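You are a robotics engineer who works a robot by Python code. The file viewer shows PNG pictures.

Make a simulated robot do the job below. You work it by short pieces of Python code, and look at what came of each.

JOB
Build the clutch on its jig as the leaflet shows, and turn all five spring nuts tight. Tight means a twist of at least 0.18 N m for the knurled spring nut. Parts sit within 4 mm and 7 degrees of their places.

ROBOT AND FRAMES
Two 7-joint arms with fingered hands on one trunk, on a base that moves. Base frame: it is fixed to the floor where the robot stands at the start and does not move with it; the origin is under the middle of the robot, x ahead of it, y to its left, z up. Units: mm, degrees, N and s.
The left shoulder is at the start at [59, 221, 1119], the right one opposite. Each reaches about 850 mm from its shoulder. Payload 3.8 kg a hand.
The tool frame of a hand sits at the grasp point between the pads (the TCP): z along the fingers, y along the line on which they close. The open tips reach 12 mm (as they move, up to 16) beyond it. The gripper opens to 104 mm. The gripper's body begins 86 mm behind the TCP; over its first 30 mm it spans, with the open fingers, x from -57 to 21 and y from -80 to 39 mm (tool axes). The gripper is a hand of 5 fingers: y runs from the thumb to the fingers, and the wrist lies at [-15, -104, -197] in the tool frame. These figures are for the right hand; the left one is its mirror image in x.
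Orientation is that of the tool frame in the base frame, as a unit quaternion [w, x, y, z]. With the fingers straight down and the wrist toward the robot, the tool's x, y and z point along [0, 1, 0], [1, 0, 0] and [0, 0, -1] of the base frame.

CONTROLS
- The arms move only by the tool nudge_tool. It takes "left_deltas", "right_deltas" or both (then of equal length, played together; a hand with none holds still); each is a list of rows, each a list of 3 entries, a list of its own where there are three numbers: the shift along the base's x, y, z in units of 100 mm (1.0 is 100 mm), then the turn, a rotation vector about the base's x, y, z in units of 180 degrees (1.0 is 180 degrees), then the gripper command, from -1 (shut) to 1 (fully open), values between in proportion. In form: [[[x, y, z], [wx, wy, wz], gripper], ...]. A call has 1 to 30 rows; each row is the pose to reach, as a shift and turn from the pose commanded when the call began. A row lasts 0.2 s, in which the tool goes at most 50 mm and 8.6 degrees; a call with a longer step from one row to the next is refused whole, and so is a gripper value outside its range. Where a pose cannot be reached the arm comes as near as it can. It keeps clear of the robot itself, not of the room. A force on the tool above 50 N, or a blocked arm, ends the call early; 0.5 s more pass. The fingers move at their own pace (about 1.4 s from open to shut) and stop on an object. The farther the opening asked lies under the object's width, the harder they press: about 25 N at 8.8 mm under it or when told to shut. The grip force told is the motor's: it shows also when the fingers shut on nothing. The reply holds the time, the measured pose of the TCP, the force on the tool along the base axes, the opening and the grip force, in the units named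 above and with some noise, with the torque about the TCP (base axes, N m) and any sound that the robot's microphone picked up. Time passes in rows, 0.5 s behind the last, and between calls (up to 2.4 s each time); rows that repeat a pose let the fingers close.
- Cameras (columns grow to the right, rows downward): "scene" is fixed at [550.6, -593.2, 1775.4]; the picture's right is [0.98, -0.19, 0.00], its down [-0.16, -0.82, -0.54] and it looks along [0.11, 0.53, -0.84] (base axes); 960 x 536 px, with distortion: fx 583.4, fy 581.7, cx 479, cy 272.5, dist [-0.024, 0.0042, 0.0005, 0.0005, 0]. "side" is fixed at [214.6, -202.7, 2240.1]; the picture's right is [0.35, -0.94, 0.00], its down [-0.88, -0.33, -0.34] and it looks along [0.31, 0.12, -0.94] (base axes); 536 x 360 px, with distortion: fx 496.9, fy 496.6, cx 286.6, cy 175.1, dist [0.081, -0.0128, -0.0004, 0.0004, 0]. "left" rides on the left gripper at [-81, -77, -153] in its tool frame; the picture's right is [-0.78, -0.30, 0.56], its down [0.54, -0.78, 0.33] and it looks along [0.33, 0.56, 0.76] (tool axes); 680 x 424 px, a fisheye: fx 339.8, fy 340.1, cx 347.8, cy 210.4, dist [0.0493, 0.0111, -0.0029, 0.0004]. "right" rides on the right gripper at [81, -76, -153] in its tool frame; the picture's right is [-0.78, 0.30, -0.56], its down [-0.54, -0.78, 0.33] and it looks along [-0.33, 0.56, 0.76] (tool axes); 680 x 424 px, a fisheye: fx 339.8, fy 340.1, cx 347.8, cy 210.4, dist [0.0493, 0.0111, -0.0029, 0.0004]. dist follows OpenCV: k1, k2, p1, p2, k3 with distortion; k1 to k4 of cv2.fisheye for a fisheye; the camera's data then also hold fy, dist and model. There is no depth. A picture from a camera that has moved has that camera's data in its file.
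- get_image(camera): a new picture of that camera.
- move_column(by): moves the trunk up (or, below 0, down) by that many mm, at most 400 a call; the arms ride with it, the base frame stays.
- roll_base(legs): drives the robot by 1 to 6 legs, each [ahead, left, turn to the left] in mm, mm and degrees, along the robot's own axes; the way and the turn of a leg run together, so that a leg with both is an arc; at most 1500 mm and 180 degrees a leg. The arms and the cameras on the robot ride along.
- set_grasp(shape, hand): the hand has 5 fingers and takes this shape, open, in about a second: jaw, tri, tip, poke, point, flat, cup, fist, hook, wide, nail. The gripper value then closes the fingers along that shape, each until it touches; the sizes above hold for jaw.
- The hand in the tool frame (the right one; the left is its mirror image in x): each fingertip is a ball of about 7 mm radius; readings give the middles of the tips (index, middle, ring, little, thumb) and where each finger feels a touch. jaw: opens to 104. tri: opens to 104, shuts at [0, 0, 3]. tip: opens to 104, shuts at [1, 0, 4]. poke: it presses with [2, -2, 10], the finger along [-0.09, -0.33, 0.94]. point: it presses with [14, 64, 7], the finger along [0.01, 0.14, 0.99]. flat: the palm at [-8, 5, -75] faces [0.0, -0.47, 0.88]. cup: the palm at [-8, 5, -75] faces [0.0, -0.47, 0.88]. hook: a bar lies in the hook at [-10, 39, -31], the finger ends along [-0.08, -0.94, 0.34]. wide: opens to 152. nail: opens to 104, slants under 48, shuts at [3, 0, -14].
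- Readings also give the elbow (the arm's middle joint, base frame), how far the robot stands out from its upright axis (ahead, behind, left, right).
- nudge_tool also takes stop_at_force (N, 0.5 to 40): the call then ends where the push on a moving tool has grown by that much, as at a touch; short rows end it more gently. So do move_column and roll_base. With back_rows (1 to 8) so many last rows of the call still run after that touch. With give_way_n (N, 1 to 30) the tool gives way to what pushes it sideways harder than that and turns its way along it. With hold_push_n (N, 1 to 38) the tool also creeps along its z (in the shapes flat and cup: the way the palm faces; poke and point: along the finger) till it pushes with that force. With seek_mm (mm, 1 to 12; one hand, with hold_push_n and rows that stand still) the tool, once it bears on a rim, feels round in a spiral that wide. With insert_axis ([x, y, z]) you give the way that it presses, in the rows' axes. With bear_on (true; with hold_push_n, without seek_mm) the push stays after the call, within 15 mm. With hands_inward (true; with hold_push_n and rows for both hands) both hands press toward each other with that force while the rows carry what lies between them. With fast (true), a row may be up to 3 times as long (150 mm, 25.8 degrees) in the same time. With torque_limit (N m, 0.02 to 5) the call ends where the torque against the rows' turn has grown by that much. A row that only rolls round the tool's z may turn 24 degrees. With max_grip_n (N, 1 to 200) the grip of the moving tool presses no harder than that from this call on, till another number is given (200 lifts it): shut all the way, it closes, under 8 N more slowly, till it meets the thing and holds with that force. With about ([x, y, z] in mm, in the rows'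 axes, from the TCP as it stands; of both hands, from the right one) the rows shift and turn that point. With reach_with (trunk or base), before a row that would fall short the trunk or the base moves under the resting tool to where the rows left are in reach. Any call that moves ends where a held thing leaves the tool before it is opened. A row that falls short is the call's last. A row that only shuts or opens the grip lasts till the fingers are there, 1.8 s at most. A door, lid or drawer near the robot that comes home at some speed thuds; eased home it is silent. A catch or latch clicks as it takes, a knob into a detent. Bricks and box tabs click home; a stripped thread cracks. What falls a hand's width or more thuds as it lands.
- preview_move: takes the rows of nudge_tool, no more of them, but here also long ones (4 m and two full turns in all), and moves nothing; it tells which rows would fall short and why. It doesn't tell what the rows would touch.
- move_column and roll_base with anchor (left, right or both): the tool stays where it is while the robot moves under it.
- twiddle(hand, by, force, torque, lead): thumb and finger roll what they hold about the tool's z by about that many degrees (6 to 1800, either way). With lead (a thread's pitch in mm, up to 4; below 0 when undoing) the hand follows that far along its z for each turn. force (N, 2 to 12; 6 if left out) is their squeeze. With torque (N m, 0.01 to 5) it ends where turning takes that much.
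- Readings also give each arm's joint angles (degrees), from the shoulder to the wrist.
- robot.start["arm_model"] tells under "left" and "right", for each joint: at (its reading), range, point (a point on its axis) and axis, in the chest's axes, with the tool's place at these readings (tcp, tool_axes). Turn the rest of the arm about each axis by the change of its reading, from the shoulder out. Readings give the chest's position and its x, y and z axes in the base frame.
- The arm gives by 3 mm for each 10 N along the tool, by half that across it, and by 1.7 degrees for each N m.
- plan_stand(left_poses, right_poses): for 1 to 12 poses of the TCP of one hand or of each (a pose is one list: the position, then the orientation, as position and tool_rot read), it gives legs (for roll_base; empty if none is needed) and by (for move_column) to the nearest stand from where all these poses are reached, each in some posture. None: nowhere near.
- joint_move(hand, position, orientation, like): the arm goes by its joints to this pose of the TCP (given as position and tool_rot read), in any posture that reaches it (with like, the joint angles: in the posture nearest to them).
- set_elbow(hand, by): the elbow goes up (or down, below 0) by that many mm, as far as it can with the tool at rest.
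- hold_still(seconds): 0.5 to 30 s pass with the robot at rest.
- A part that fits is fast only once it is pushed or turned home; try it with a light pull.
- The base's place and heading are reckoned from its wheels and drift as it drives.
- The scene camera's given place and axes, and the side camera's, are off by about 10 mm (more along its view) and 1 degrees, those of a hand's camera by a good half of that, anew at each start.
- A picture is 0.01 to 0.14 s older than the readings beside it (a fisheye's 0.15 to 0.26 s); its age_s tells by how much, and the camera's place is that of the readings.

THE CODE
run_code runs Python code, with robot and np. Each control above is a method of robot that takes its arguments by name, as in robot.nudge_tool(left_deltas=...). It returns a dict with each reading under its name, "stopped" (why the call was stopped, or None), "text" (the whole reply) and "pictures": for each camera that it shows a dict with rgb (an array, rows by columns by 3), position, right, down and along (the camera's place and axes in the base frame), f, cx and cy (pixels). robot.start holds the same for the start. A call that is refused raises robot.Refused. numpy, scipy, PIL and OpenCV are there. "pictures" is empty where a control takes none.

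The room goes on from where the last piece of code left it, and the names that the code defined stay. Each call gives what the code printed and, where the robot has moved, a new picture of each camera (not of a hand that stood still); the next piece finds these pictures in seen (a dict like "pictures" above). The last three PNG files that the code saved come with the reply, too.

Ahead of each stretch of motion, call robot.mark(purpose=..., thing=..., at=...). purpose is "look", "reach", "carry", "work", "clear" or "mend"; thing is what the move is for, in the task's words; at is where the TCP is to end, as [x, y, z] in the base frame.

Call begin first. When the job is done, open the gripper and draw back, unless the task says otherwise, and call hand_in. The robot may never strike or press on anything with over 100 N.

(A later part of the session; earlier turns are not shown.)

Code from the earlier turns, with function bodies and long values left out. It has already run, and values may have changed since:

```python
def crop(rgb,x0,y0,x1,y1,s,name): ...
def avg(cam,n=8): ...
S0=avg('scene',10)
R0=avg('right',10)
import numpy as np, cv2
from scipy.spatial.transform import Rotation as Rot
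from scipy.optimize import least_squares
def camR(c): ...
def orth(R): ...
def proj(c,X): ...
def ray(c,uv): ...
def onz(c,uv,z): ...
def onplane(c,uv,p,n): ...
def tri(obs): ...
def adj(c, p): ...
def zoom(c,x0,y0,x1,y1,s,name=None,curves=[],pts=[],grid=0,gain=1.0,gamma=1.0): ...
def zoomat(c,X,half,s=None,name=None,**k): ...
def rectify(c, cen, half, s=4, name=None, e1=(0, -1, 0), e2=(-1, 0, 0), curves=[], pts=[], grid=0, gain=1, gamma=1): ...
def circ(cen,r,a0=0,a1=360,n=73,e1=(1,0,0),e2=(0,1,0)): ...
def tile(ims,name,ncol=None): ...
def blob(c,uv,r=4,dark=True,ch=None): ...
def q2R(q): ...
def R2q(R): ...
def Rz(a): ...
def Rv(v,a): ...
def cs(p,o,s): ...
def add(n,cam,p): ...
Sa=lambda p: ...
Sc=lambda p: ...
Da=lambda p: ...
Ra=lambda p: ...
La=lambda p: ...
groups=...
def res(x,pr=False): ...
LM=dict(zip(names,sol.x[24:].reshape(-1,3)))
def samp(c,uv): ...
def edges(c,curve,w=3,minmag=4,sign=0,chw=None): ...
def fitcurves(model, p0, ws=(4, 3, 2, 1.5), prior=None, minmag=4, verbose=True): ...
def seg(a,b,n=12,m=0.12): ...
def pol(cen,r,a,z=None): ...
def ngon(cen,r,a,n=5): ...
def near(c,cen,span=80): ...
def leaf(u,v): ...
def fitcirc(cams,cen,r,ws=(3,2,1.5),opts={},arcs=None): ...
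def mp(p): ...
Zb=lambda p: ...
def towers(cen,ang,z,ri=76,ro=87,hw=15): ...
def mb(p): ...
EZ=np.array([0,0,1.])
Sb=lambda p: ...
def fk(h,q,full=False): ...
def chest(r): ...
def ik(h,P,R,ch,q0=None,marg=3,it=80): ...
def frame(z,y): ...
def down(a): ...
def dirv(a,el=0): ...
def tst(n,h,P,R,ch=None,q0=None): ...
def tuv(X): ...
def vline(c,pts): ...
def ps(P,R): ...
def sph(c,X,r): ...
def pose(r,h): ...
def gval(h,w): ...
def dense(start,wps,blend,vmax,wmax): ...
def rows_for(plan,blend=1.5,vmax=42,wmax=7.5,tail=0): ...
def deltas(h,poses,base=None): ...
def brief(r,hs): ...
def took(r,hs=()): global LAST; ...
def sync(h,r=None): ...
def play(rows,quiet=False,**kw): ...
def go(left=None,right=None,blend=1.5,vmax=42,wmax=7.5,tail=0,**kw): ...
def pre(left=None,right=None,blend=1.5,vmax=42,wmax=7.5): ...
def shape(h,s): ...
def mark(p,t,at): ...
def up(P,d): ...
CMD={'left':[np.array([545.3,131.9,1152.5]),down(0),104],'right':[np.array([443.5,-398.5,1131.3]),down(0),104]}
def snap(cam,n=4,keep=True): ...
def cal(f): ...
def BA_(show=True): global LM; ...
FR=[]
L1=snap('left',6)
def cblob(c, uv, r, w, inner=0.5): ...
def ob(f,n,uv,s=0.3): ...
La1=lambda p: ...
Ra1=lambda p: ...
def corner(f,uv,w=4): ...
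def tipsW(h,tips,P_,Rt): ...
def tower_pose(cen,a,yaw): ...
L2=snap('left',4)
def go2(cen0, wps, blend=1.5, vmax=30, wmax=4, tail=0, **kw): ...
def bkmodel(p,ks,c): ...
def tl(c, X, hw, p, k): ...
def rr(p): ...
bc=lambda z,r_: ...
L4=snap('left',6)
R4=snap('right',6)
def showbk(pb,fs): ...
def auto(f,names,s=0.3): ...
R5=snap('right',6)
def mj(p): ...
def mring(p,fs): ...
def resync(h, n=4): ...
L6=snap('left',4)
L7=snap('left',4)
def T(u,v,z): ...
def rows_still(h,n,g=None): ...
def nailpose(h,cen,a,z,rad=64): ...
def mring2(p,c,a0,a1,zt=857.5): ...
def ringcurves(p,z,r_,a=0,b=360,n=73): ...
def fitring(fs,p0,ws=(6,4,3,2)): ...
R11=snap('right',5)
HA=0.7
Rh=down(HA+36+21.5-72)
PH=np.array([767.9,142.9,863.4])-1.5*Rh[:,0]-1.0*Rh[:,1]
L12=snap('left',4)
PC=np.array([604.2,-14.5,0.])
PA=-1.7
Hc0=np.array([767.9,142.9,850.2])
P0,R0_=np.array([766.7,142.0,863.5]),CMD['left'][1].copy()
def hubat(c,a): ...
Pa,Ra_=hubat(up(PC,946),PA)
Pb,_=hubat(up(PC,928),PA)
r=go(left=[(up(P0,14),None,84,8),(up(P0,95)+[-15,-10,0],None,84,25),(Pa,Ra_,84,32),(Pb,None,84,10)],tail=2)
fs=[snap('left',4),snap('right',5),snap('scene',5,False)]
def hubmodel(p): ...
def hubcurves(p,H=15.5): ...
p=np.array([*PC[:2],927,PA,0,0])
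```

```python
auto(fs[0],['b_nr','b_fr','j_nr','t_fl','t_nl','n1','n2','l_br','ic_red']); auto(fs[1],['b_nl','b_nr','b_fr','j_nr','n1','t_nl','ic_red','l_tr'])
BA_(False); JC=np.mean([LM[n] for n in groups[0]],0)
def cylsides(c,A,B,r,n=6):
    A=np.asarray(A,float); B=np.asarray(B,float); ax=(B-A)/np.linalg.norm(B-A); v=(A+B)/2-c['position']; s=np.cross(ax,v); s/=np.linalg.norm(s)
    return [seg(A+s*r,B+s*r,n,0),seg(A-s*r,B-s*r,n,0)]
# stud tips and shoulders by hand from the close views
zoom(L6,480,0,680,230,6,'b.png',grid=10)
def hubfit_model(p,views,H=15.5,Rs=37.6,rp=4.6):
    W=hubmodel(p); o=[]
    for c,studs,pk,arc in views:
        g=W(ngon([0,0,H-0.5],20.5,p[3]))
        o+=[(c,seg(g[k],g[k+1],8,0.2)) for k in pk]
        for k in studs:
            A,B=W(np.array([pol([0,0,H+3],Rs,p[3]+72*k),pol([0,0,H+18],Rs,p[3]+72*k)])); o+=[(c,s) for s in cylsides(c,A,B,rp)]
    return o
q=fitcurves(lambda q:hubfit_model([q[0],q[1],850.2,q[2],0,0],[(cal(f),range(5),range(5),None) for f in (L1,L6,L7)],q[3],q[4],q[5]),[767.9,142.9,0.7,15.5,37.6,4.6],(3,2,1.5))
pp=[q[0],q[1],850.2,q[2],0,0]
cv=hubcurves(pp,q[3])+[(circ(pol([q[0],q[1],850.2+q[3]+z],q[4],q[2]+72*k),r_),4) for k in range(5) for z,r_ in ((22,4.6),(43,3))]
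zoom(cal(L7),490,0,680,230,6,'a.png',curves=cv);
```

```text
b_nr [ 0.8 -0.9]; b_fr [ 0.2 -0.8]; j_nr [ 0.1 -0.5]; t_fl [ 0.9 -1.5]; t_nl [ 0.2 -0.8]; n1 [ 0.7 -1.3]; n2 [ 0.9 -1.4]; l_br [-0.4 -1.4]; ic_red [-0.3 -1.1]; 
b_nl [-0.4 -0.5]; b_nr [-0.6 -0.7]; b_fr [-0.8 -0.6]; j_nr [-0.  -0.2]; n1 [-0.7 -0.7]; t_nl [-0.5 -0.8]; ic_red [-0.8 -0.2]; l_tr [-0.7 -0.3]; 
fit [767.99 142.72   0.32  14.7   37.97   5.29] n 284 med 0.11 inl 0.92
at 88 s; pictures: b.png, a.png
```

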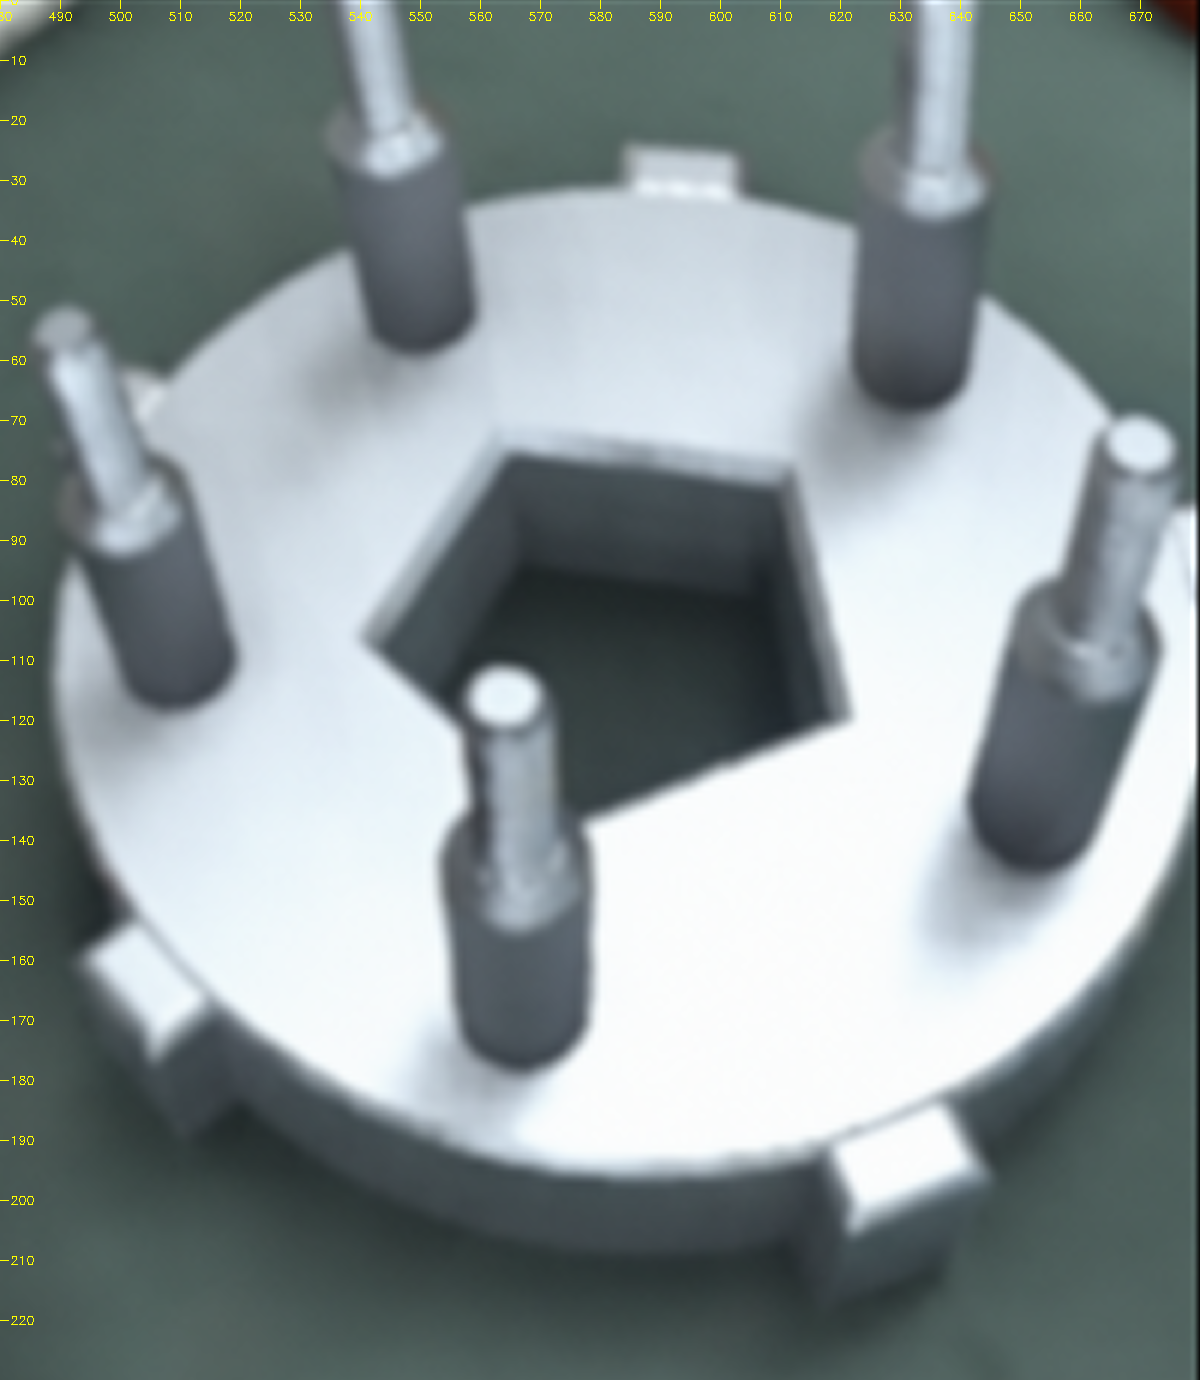

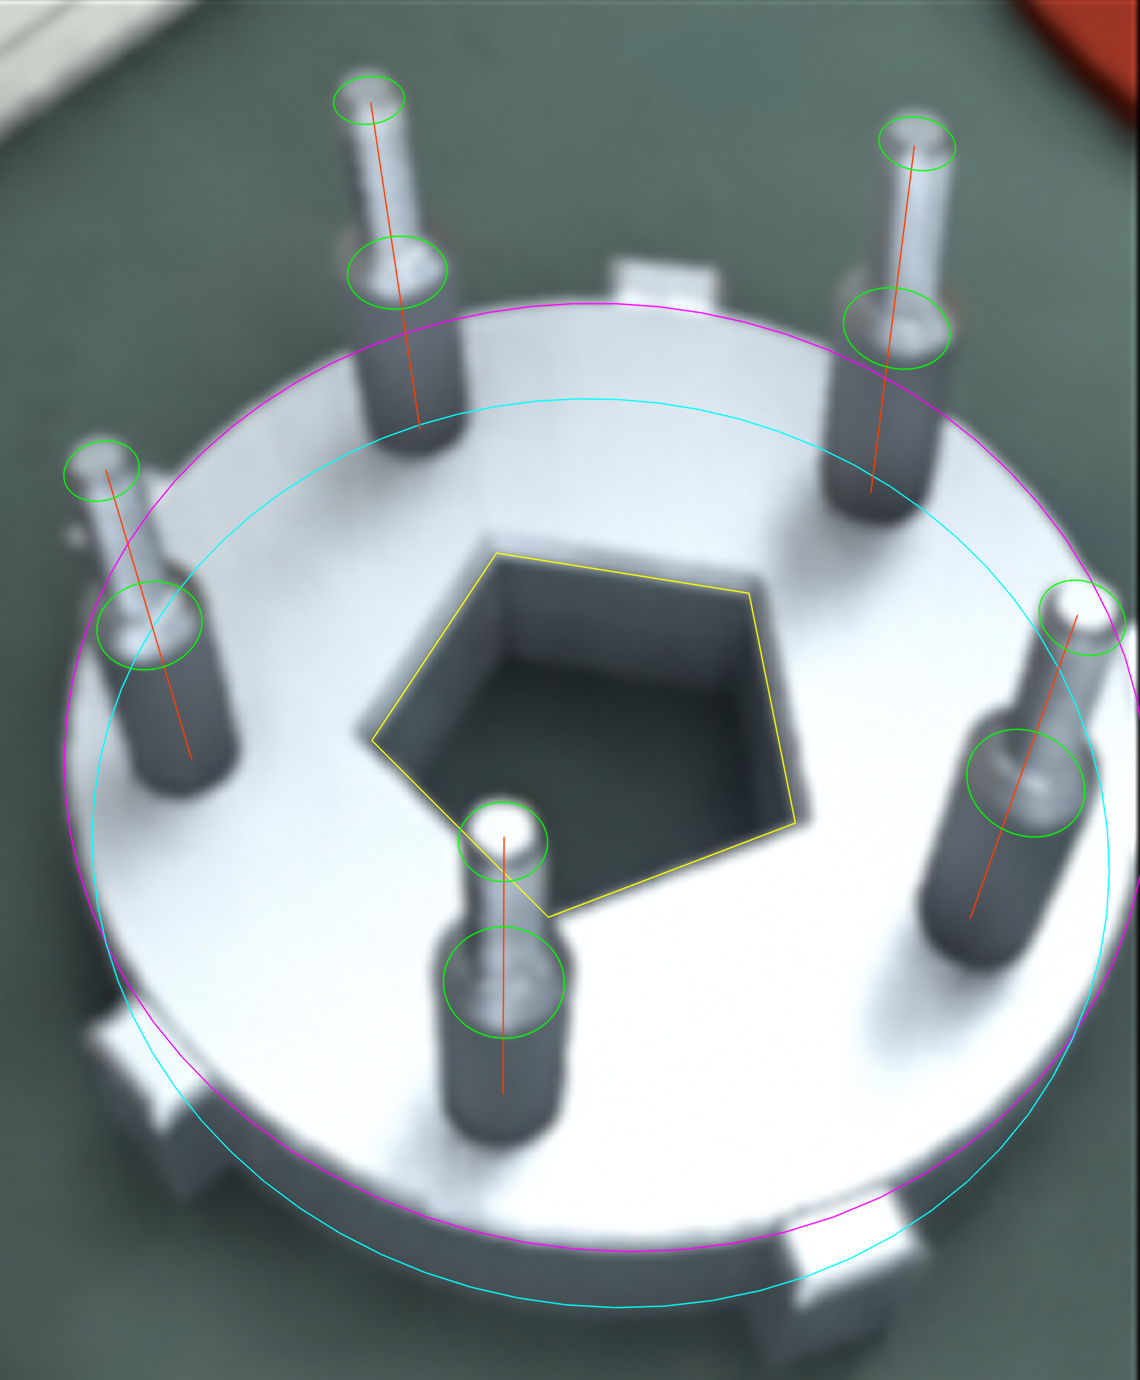

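```python
cL,cR,cS=[cal(f) for f in fs]; X=np.array([*PC[:2],947])
co=[(cL,tl(cL,X,120,(445,343),0),4,58.7),(cL,tl(cL,X,120,(372,93),0),4+1-5,58.7)]
# identify studs by nearest predicted tip
def nearest(c,u,z):
    d=[np.linalg.norm(proj(c,pol([*PC[:2],927+z],38,PA+72*k))[0]-u) for k in range(5)]; return int(np.argmin(d))
co=[]
for c,hw,k,pts in ((cL,120,0,[((445,343),58.7),((372,93),58.7)]),(cS,45,2,[((446,1138),58.7),((224,1122),58.7),((449,1240),15.3),((242,1212),15.3)]),(cR,75,1,[((1157,540),15.3),((943,450),15.3),((1097,258),15.3),((1198,130),58.7)])):
    for px,z in pts:
        u=tl(c,X,hw,px,k); co.append((c,u,nearest(c,u,z),z))
print([a[2] for a in co])
s=least_squares(lambda p:np.concatenate([proj(c,hubmodel(p)(pol([0,0,z],38,p[3]+72*k)))[0]-u for c,u,k,z in co]),[604,-17,925,PA,0,0],loss='soft_l1'); print(s.x,s.fun)
ph=fitcurves(lambda p:hubfit_model(p,[(cL,(3,4),range(5),None),(cR,(3,4,1),(0,1,3,4),None),(cS,(3,4),range(5),None)],14.9,38,5.29)+[(c,hubmodel(p)(circ([0,0,14.5],50,a,b,14))) for c,a,b in ((cL,-100,-50),(cR,-170,-120),(cR,-100,-50),(cS,-170,-120),(cS,-100,-50))],s.x,(3,2,1.5))
tile([zoomat(cal(f),X,hw,360/hw,curves=hubcurves(ph,15.3),gamma=g) for f,hw,g in zip(fs,(120,75,45),(1,0.8,0.8))],'a.png',2)
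for f in fs[:2]:
    c=cal(f); print(f['name'],'jig seen at',[onz(c,f['obs'][n][:2],LM[n][2])[0]-LM[n] for n in ('b_nr','b_fr')])
print(JC)
```

```text
[3, 4, 4, 3, 4, 3, 4, 3, 1, 1]
[604.96 -14.31 925.64  -2.2    4.81  -0.11] [ 0.35  0.22 -0.65 -0.07 -0.38  0.24  0.83 -1.42 -0.12  0.    0.21 -0.06 -0.79  1.48 -0.01  0.69 -0.44  0.16  2.29 -1.64]
fit [604.12 -15.04 924.53  -1.97   3.68   0.71] n 253 med 0.18 inl 0.89
left jig seen at [array([-0.04, -0.04,  0.  ]), array([-0.18,  0.1 ,  0.  ])]
right jig seen at [array([0.03, 0.08, 0.  ]), array([-0.13,  0.14,  0.  ])]
[604.42 -14.48 859.42]
at 88 s; pictures: a.png
```

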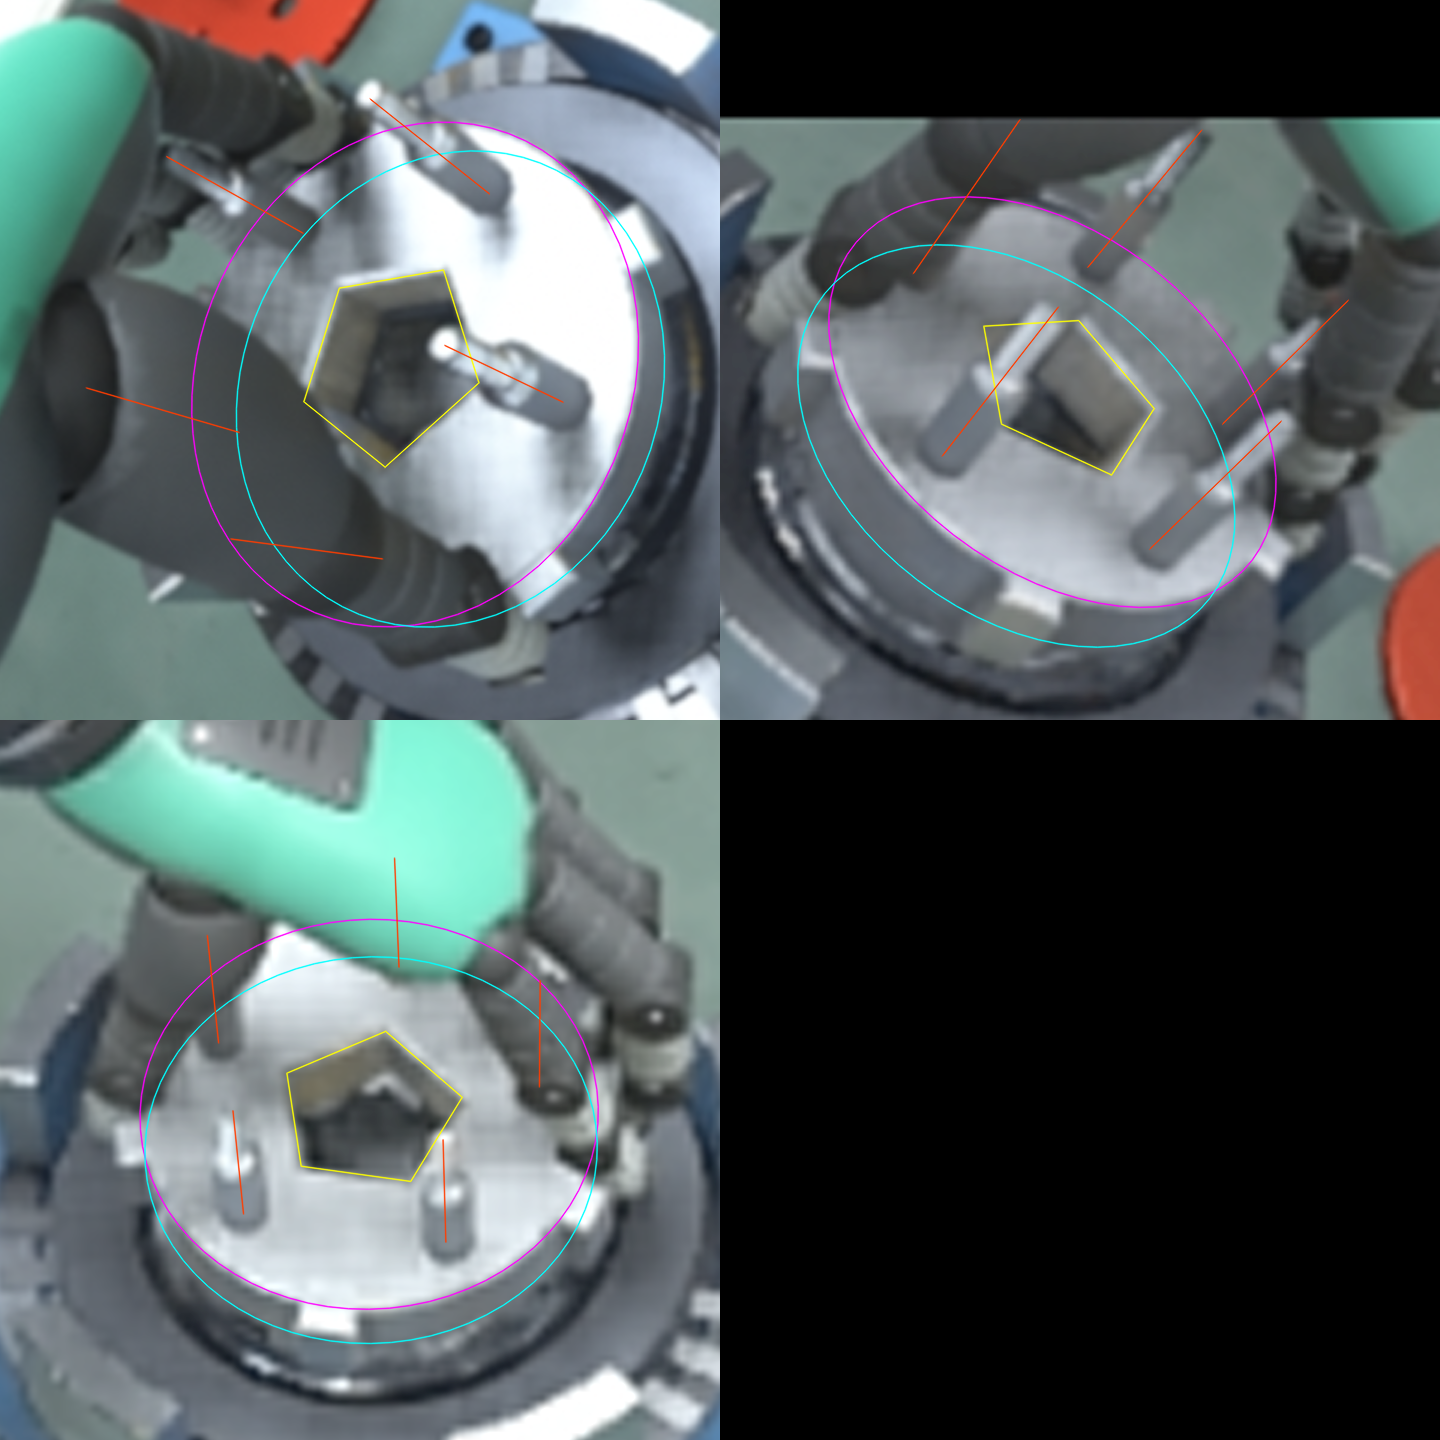

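```python
def moveobj(h,c0,Q,c1):
    P0,R0=CMD[h][:2]; return np.asarray(c1,float)+Q@(P0-np.asarray(c0,float)),Q@R0
Qh=Rz(PA-ph[3])@Rot.from_rotvec(np.radians([ph[4],ph[5],0])).as_matrix().T
Pa,Ra_=moveobj('left',ph[:3],Qh,[604.3,-14.5,922.5])
r=go(left=[(Pa,Ra_,84,4),(up(Pa,-27),None,84,4)],blend=0.3,wmax=2,stop_at_force=8); print(r['left_fingertips'],Pa)
```

```text
t=90.5 stop=stopped in row 9 (left hand): the force on the tool changed by as much as was asked; the commanded pose now lies on the row's line, as far along as the tool got
 left: P=[602.9 -15.5 925.2] dP=[-0.03 -1.76 12.96] dR=[0.12 0.5  0.29] F=[0.0, -1.3, -2.7] M=[-0.02, 0.16, 0.0] w=97.5 gf=24.7 q=[104, 26, -95, 90, 64, -61, 58] el=[337, 321, 1133]
  left_touch: [[-4.8, 50.4, 0.3], [10.6, 48.8, 5.3], [25.3, 45.0, 0.1], None, [0.8, -50.0, -2.1]]
  left joints allow a turn about the tool's z of: [100.0, -100.0]
  stopped in row 9 (left hand): the force on the tool changed by as much as was asked; the commanded pose now lies on the row's line, as far along as the tool got
[[-5.4, 55.5, 3.8], [10.9, 54.3, 4.6], [28.4, 49.1, -0.1], [41.7, 50.6, -16.8], [1.7, -56.5, 2.6]] [602.93 -13.74 939.24]
at 91 s; pictures: scene, left, side
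```

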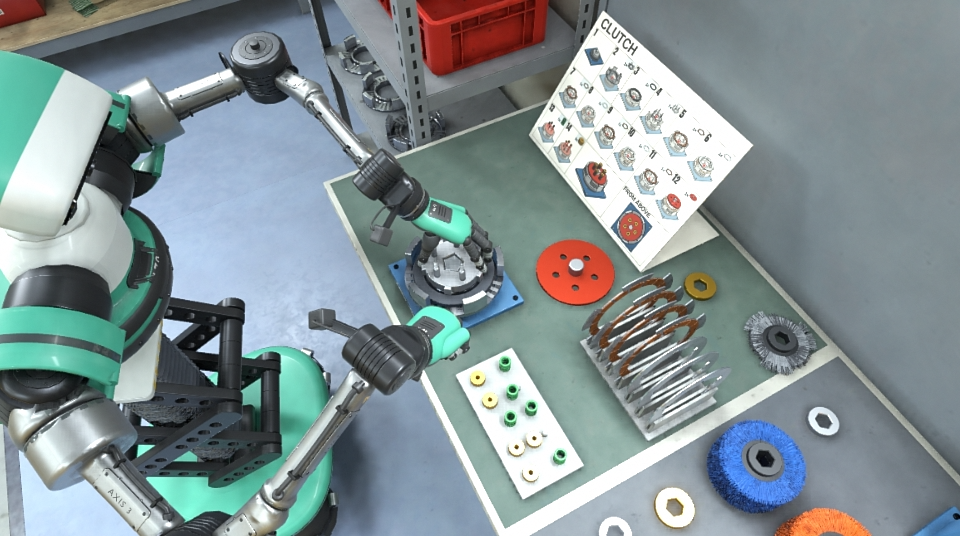

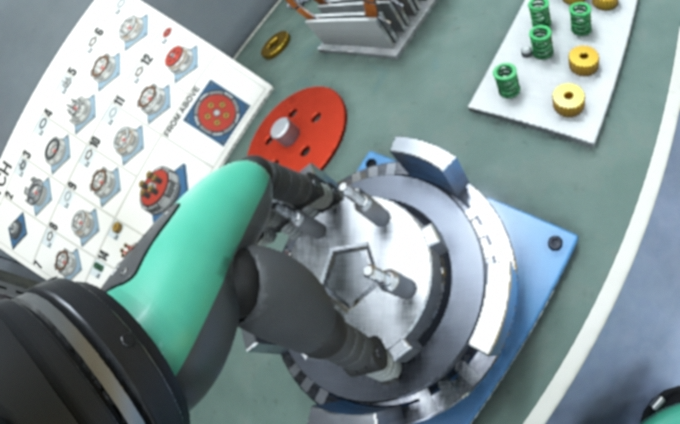

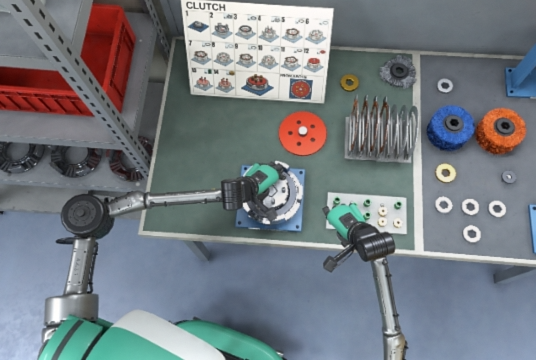

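```python
fs=[snap('left',4),snap('right',5,False),snap('scene',5,False)]
auto(fs[0],['b_nr','b_fr','j_nr','t_fl','t_nl','n1','n2','l_br','ic_red']); BA_(False)
fs[1]['d']=FR[-2].get('d',np.zeros(6)) if FR[-2]['name']=='right' else np.zeros(6)
cL,cR,cS=[cal(f) for f in fs]
def hubfit(p0,ws=(4,3,2,1.5)):
    return fitcurves(lambda p:hubfit_model(p,[(cL,(3,4),(),None),(cR,(3,4,1),(),None),(cS,(3,4),(),None)],14.9,38,5.29)+[(c,hubmodel(p)(circ([0,0,14.5],50,a,b,14))) for c,a,b in ((cL,-100,-50),(cR,-170,-120),(cR,-100,-50),(cS,-170,-120),(cS,-100,-50))],p0,ws)
ph=hubfit([604.3,-14.5,909,PA,0,0]); X=np.array([*PC[:2],925])
tile([zoomat(cal(f),X,hw,360/hw,curves=hubcurves(ph,15.3),gamma=g) for f,hw,g in zip(fs,(120,75,45),(1,0.8,0.8))]+[zoomat(cR,X,75,360/75,gamma=0.7)],'a.png',2)
```

```text
b_nr [-1.2  1.3]; b_fr [-1.1  0.7]; j_nr [-2.1  1.6]; t_fl [-0.7  1.1]; t_nl [-0.3  0.6]; n1 [-1.   1.1]; n2 [-0.8  0.9]; l_br [-0.5  1.4]; ic_red [-0.6  1. ]; 
fit [604.02 -13.82 907.79  -1.69   0.23   0.45] n 154 med 0.2 inl 0.92
at 91 s; pictures: a.png
```

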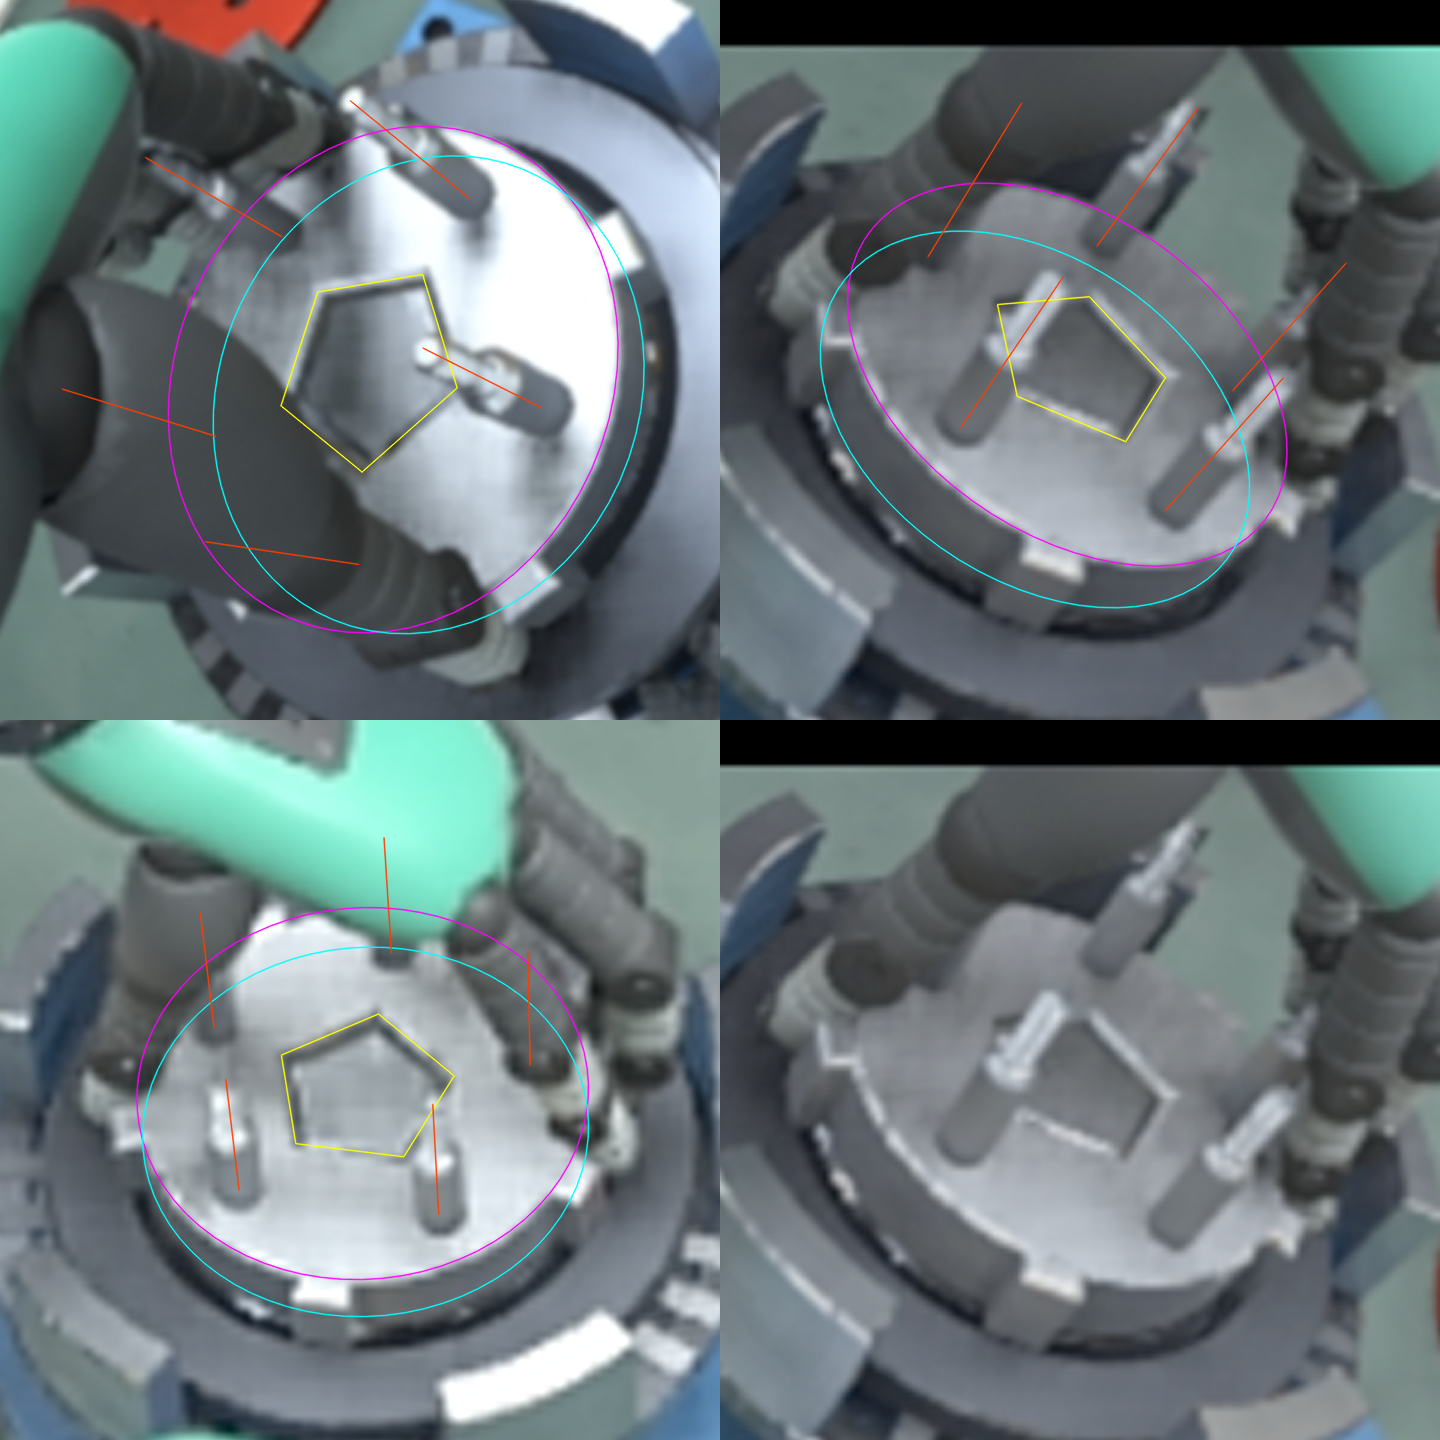

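```python
mark('work','hub',up(CMD['left'][0],-8))
r=go(left=[(up(CMD['left'][0],-13),None,84,2)],blend=0.1,stop_at_force=12); print(r['left_fingertips'])
```

```text
t=92.1 stop=stopped in row 5 (left hand): the force on the tool changed by as much as was asked; the commanded pose now lies on the row's line, as far along as the tool got
 left: P=[603.1 -15.6 925.2] dP=[ 0.2 -0.1 13. ] dR=[0. 0. 0.] F=[-0.4, -0.6, 0.6] M=[0.01, 0.06, 0.03] w=97.4 gf=24.9 q=[104, 26, -94, 90, 64, -61, 58] el=[338, 322, 1134]
  left_touch: [[-4.4, 50.3, 0.5], [10.0, 49.5, 4.4], [25.1, 43.9, 1.4], None, [1.0, -50.0, -2.3]]
  left joints allow a turn about the tool's z of: [100.0, -100.0]
  stopped in row 5 (left hand): the force on the tool changed by as much as was asked; the commanded pose now lies on the row's line, as far along as the tool got
[[-5.4, 55.5, 3.8], [10.9, 54.3, 4.6], [28.1, 49.5, 0.7], [41.7, 50.6, -16.8], [1.7, -56.5, 2.6]]
at 92 s; pictures: scene, side
```

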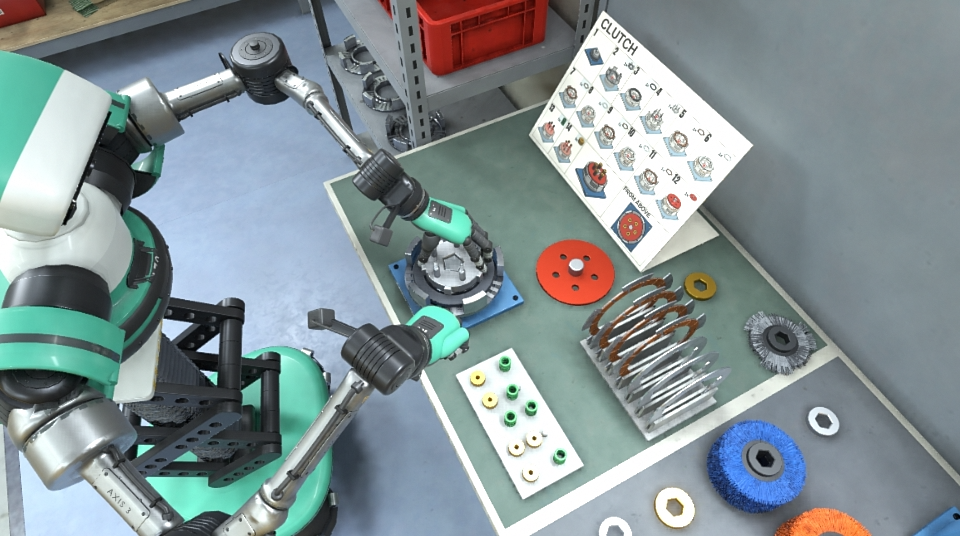

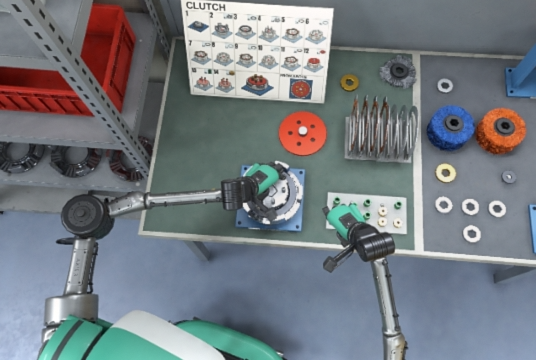

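```python
cs_=[cal(f) for f in (R5,R11,S0,L4,R4,R0)]
ims=[]
for c,hw in zip(cs_,(45,45,30,75,60,35)):
    cv=[(ngon([*PC[:2],z],19,PA),i) for i,z in enumerate((918.5,907.5,901.5))]
    ims.append(zoomat(c,[*PC[:2],908],hw,240/hw,curves=cv,gamma=0.9))
tile(ims,'a.png',3)
# hub thickness on the table
c=cal(L2); zoomat(c,[768,142.7,858],75,6,'b.png',curves=[(circ([768,142.7,z],50),i) for i,z in enumerate((865.3,850.2))],gamma=0.7);
```

```text
at 92 s; pictures: a.png, b.png
```

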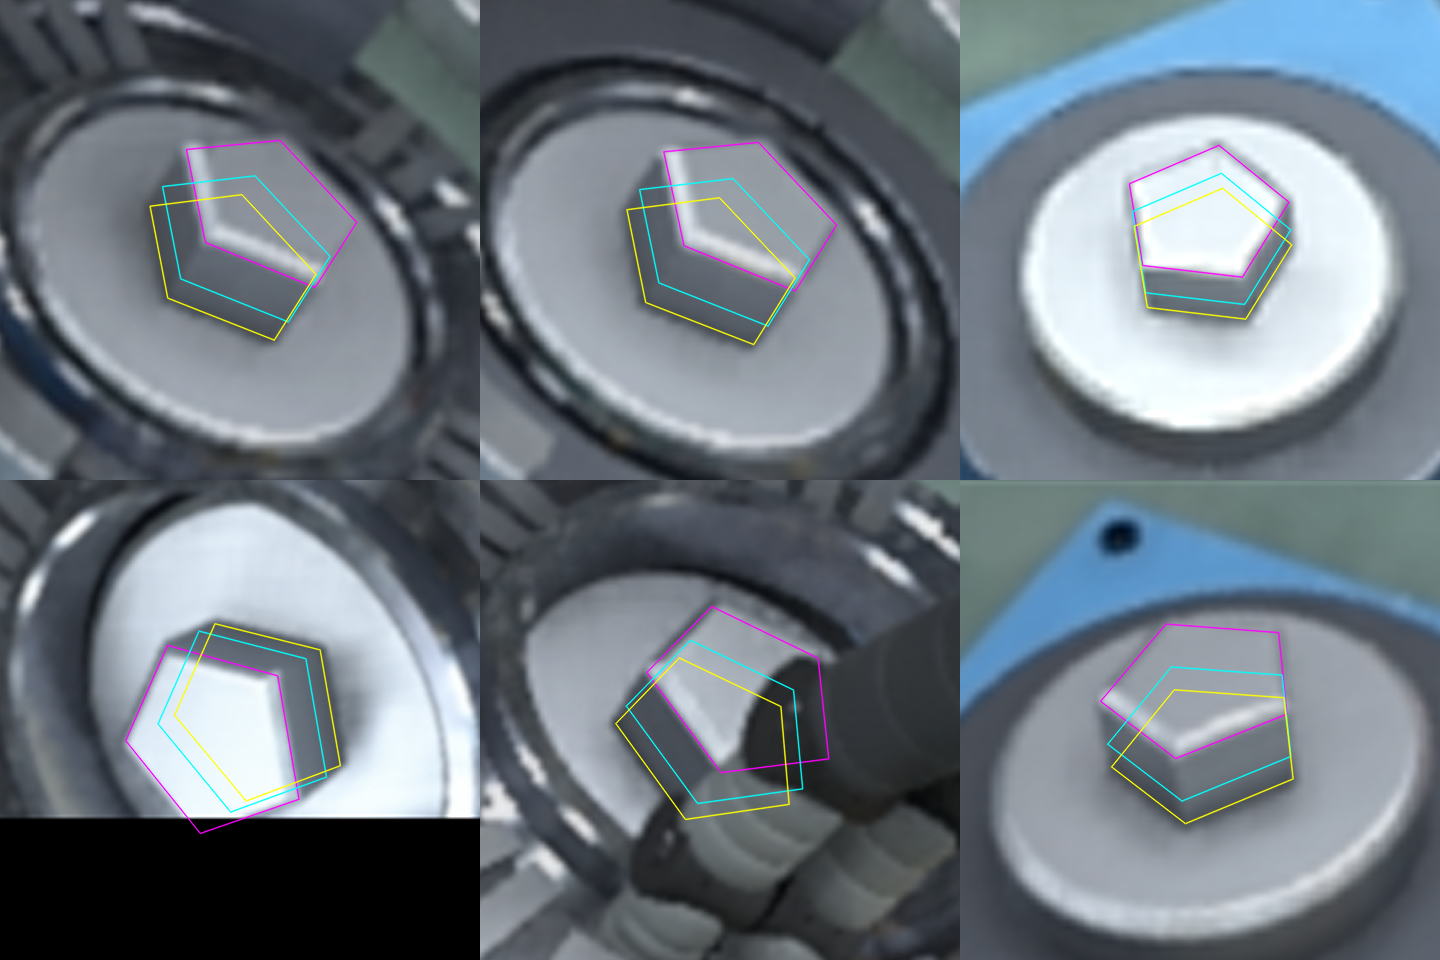

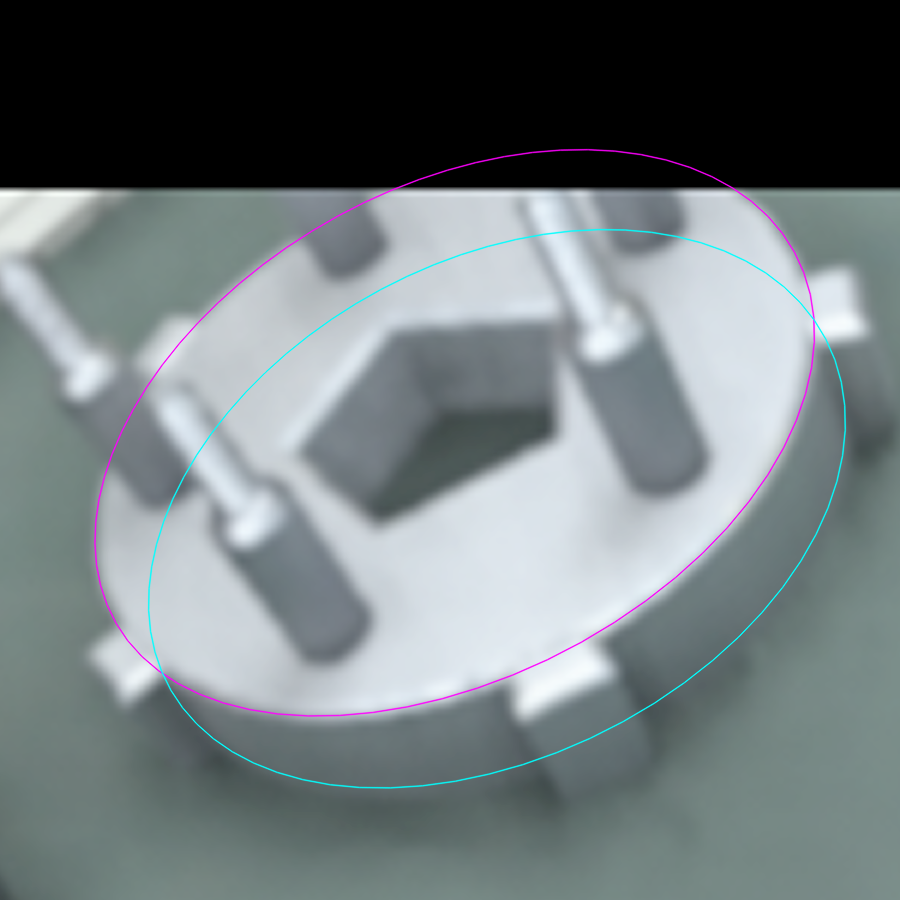

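```python
mark('clear','hub',CMD['left'][0])
r=go(left=[(None,None,110)],blend=0.1,tail=2)
fs=[snap('left',4),snap('right',5,False),snap('scene',5,False)]
auto(fs[0],['b_nr','b_fr','j_nr','t_fl','t_nl','n1','n2','l_br','ic_red']); BA_(False)
fs[1]['d']=[f for f in FR if f['name']=='right'][-1]['d']
cL,cR,cS=[cal(f) for f in fs]
tile([zoomat(cal(f),X,hw,360/hw,curves=hubcurves(ph,15.3),gamma=g) for f,hw,g in zip(fs,(120,75,45),(1,0.8,0.8))]+[zoomat(cR,X,75,360/75,gamma=0.7)],'a.png',2)
```

```text
t=94.7 stop=None
 left: P=[603.1 -15.7 925.7] dP=[ 0.  -0.1  0.5] dR=[ 0.07 -0.1  -0.16] F=[-0.2, -1.1, 0.1] M=[-0.03, -0.01, -0.02] w=107.8 gf=0.0 q=[104, 26, -94, 90, 64, -61, 58] el=[338, 322, 1134]
  left_mean force: [-0.15, 0.03, -1.06]
  right_mean force: [-0.11, -0.14, 0.02]
  left joints allow a turn about the tool's z of: [100.0, -100.0]
b_nr [0.1 0.8]; b_fr [-0.1  0. ]; j_nr [-0.5  0.8]; t_fl [0.8 0.6]; t_nl [0.1 1.1]; n1 [0.2 0.7]; n2 [0.3 0.7]; l_br [-0.4  0.6]; ic_red [ 0. -0.];
at 95 s; pictures: scene, left, side, a.png
```

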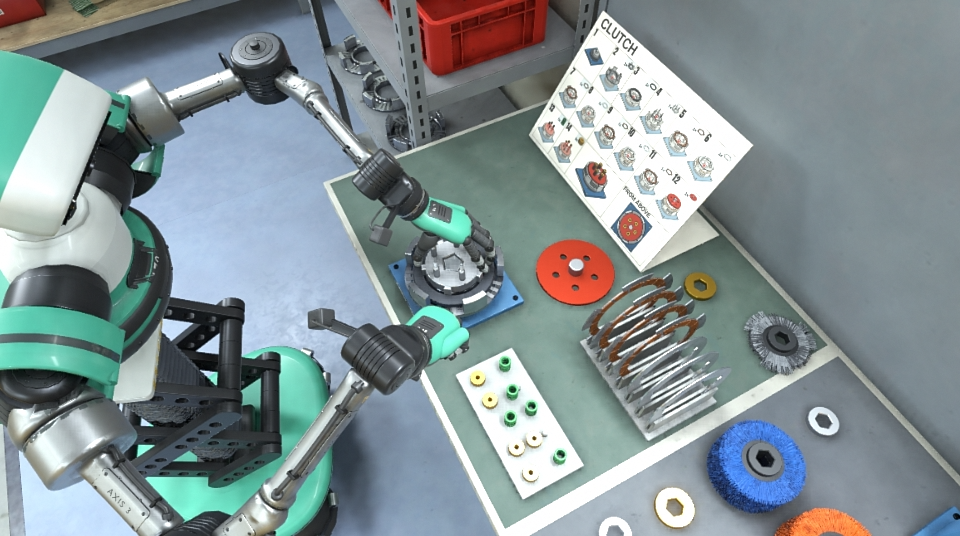

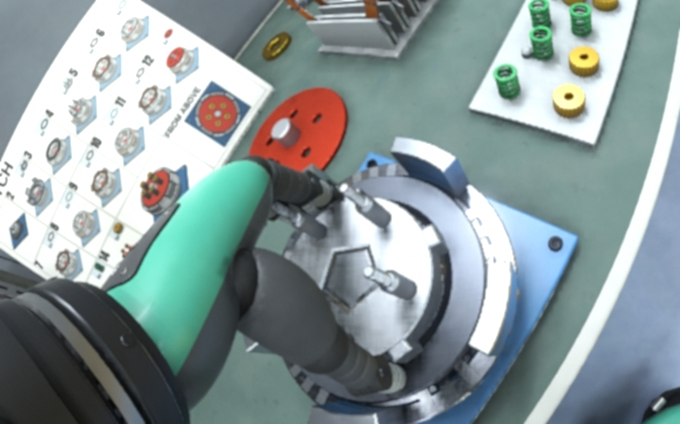

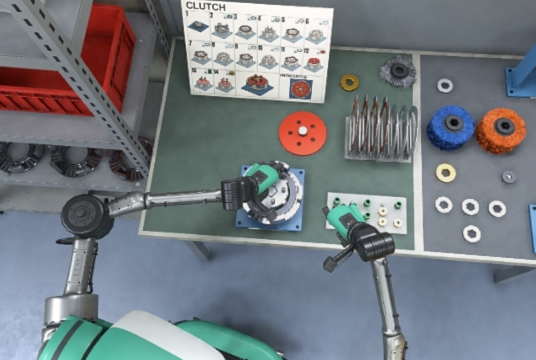

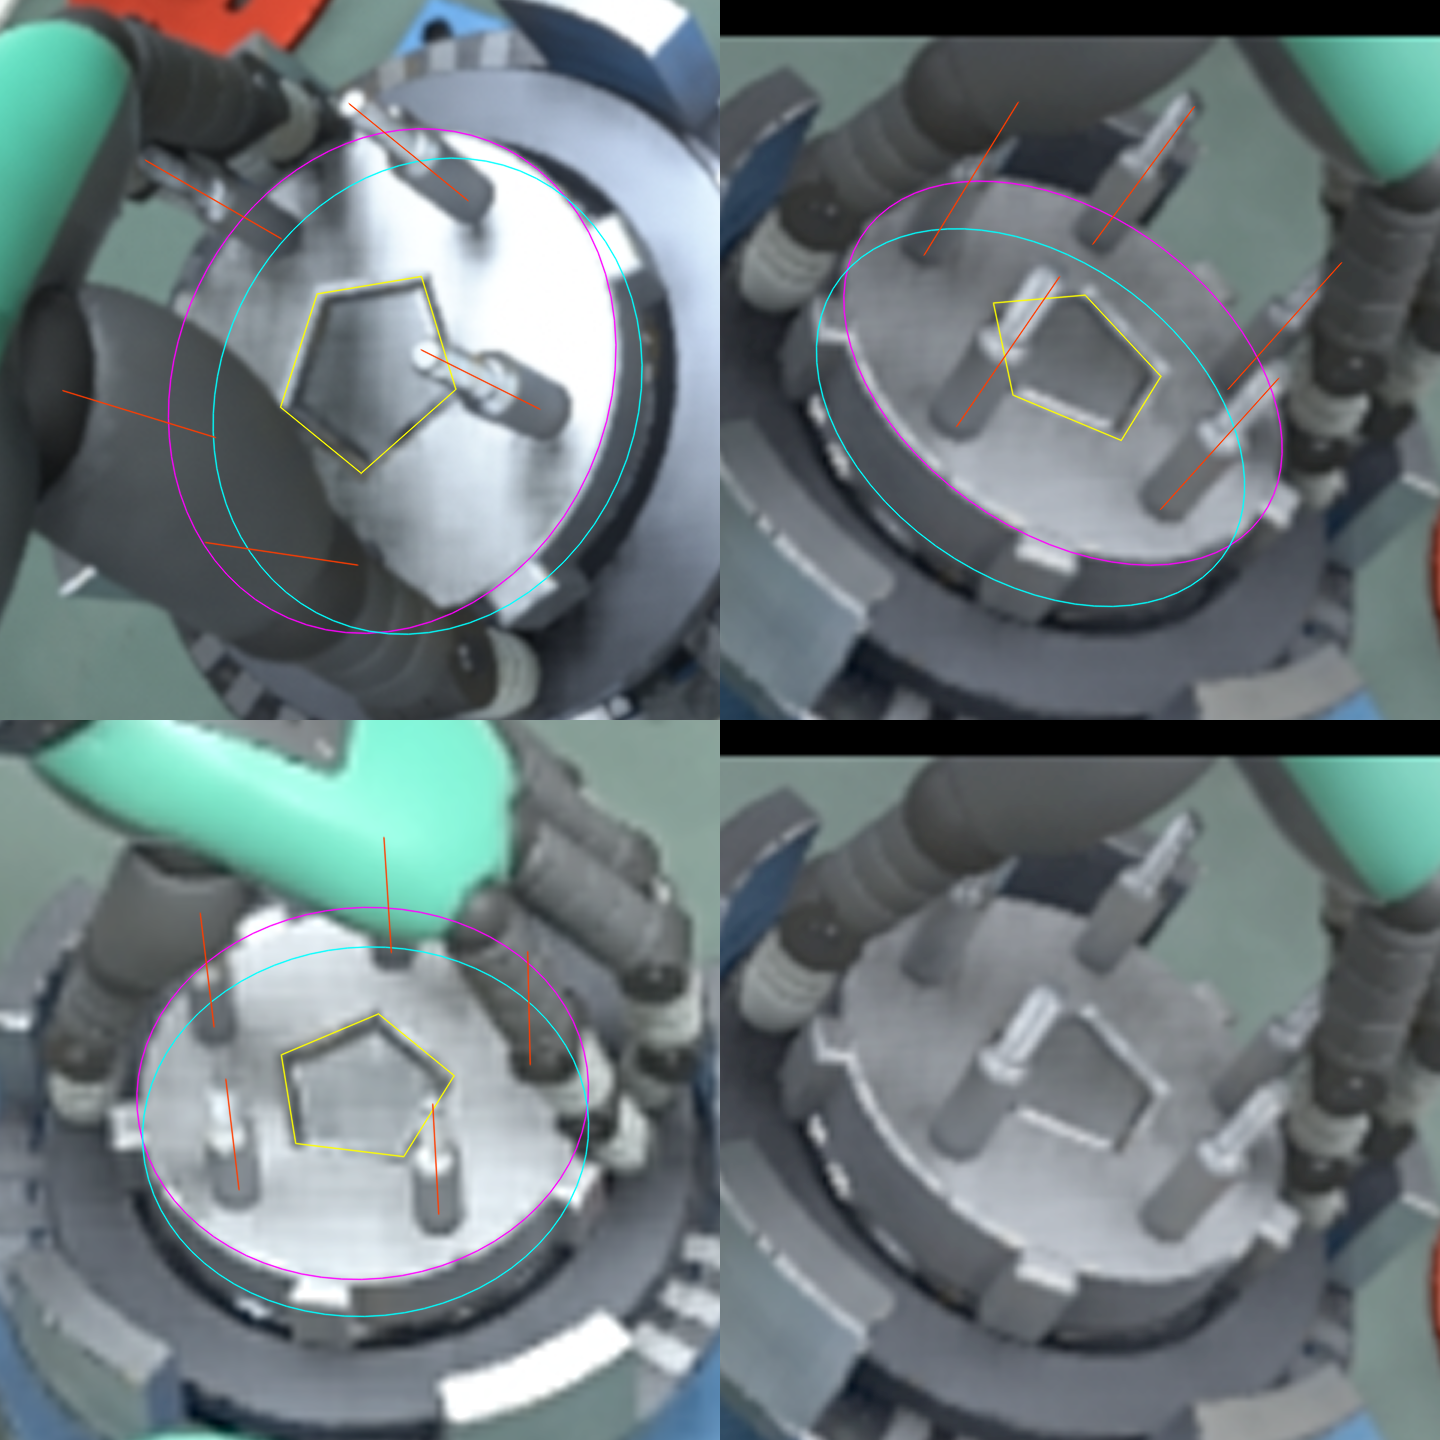

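```python
Rn=avg('right',16); Rn['name']='right'
for k in ('position','right','down','along'): Rn[k]=R11[k]
Rn['d']=R11['d']; c=cal(Rn); c0=cal(R11)
for n in ('b_nl','b_nr','b_fr'): print(cblob(Rn,R11['obs'][n][:2],8,[0,0,-1])-R11['obs'][n][:2])
# vertical section through the lug that faces the camera
a=PA+36-144; e1=dirv(a+90); cen=pol([*PC[:2],910],55.3,a)
i1=rectify(c,cen,22,16,e1=e1,e2=-EZ,grid=5,gamma=0.7)
a2=a-25; i2=rectify(c,pol([*PC[:2],910],50,a2),22,16,e1=dirv(a2+90),e2=-EZ,grid=5,gamma=0.7)
a3=PA+36-144
i3=rectify(c0,pol([*PC[:2],910],15.4,a3),22,16,e1=dirv(a3+90),e2=-EZ,grid=5,gamma=0.7)
i4=rectify(c,pol([*PC[:2],910],15.4,a3),22,16,e1=dirv(a3+90),e2=-EZ,grid=5,gamma=0.7)
tile([i1,i2,i3,i4],'a.png',2)
a=0.3+36+144+72
j1=rectify(cal(L2),pol([768,142.7,858],55.3,a-72),22,16,e1=dirv(a-72+90),e2=-EZ,grid=5,gamma=0.7)
j2=rectify(cal(L6),pol([768,142.7,858],55.3,a-72),22,16,e1=dirv(a-72+90),e2=-EZ,grid=5,gamma=0.7)
tile([j1,j2],'b.png',2)
```

```text
[-0.19  0.38]
[-0.04  0.33]
[ 2.43 -1.63]
at 95 s; pictures: a.png, b.png
```

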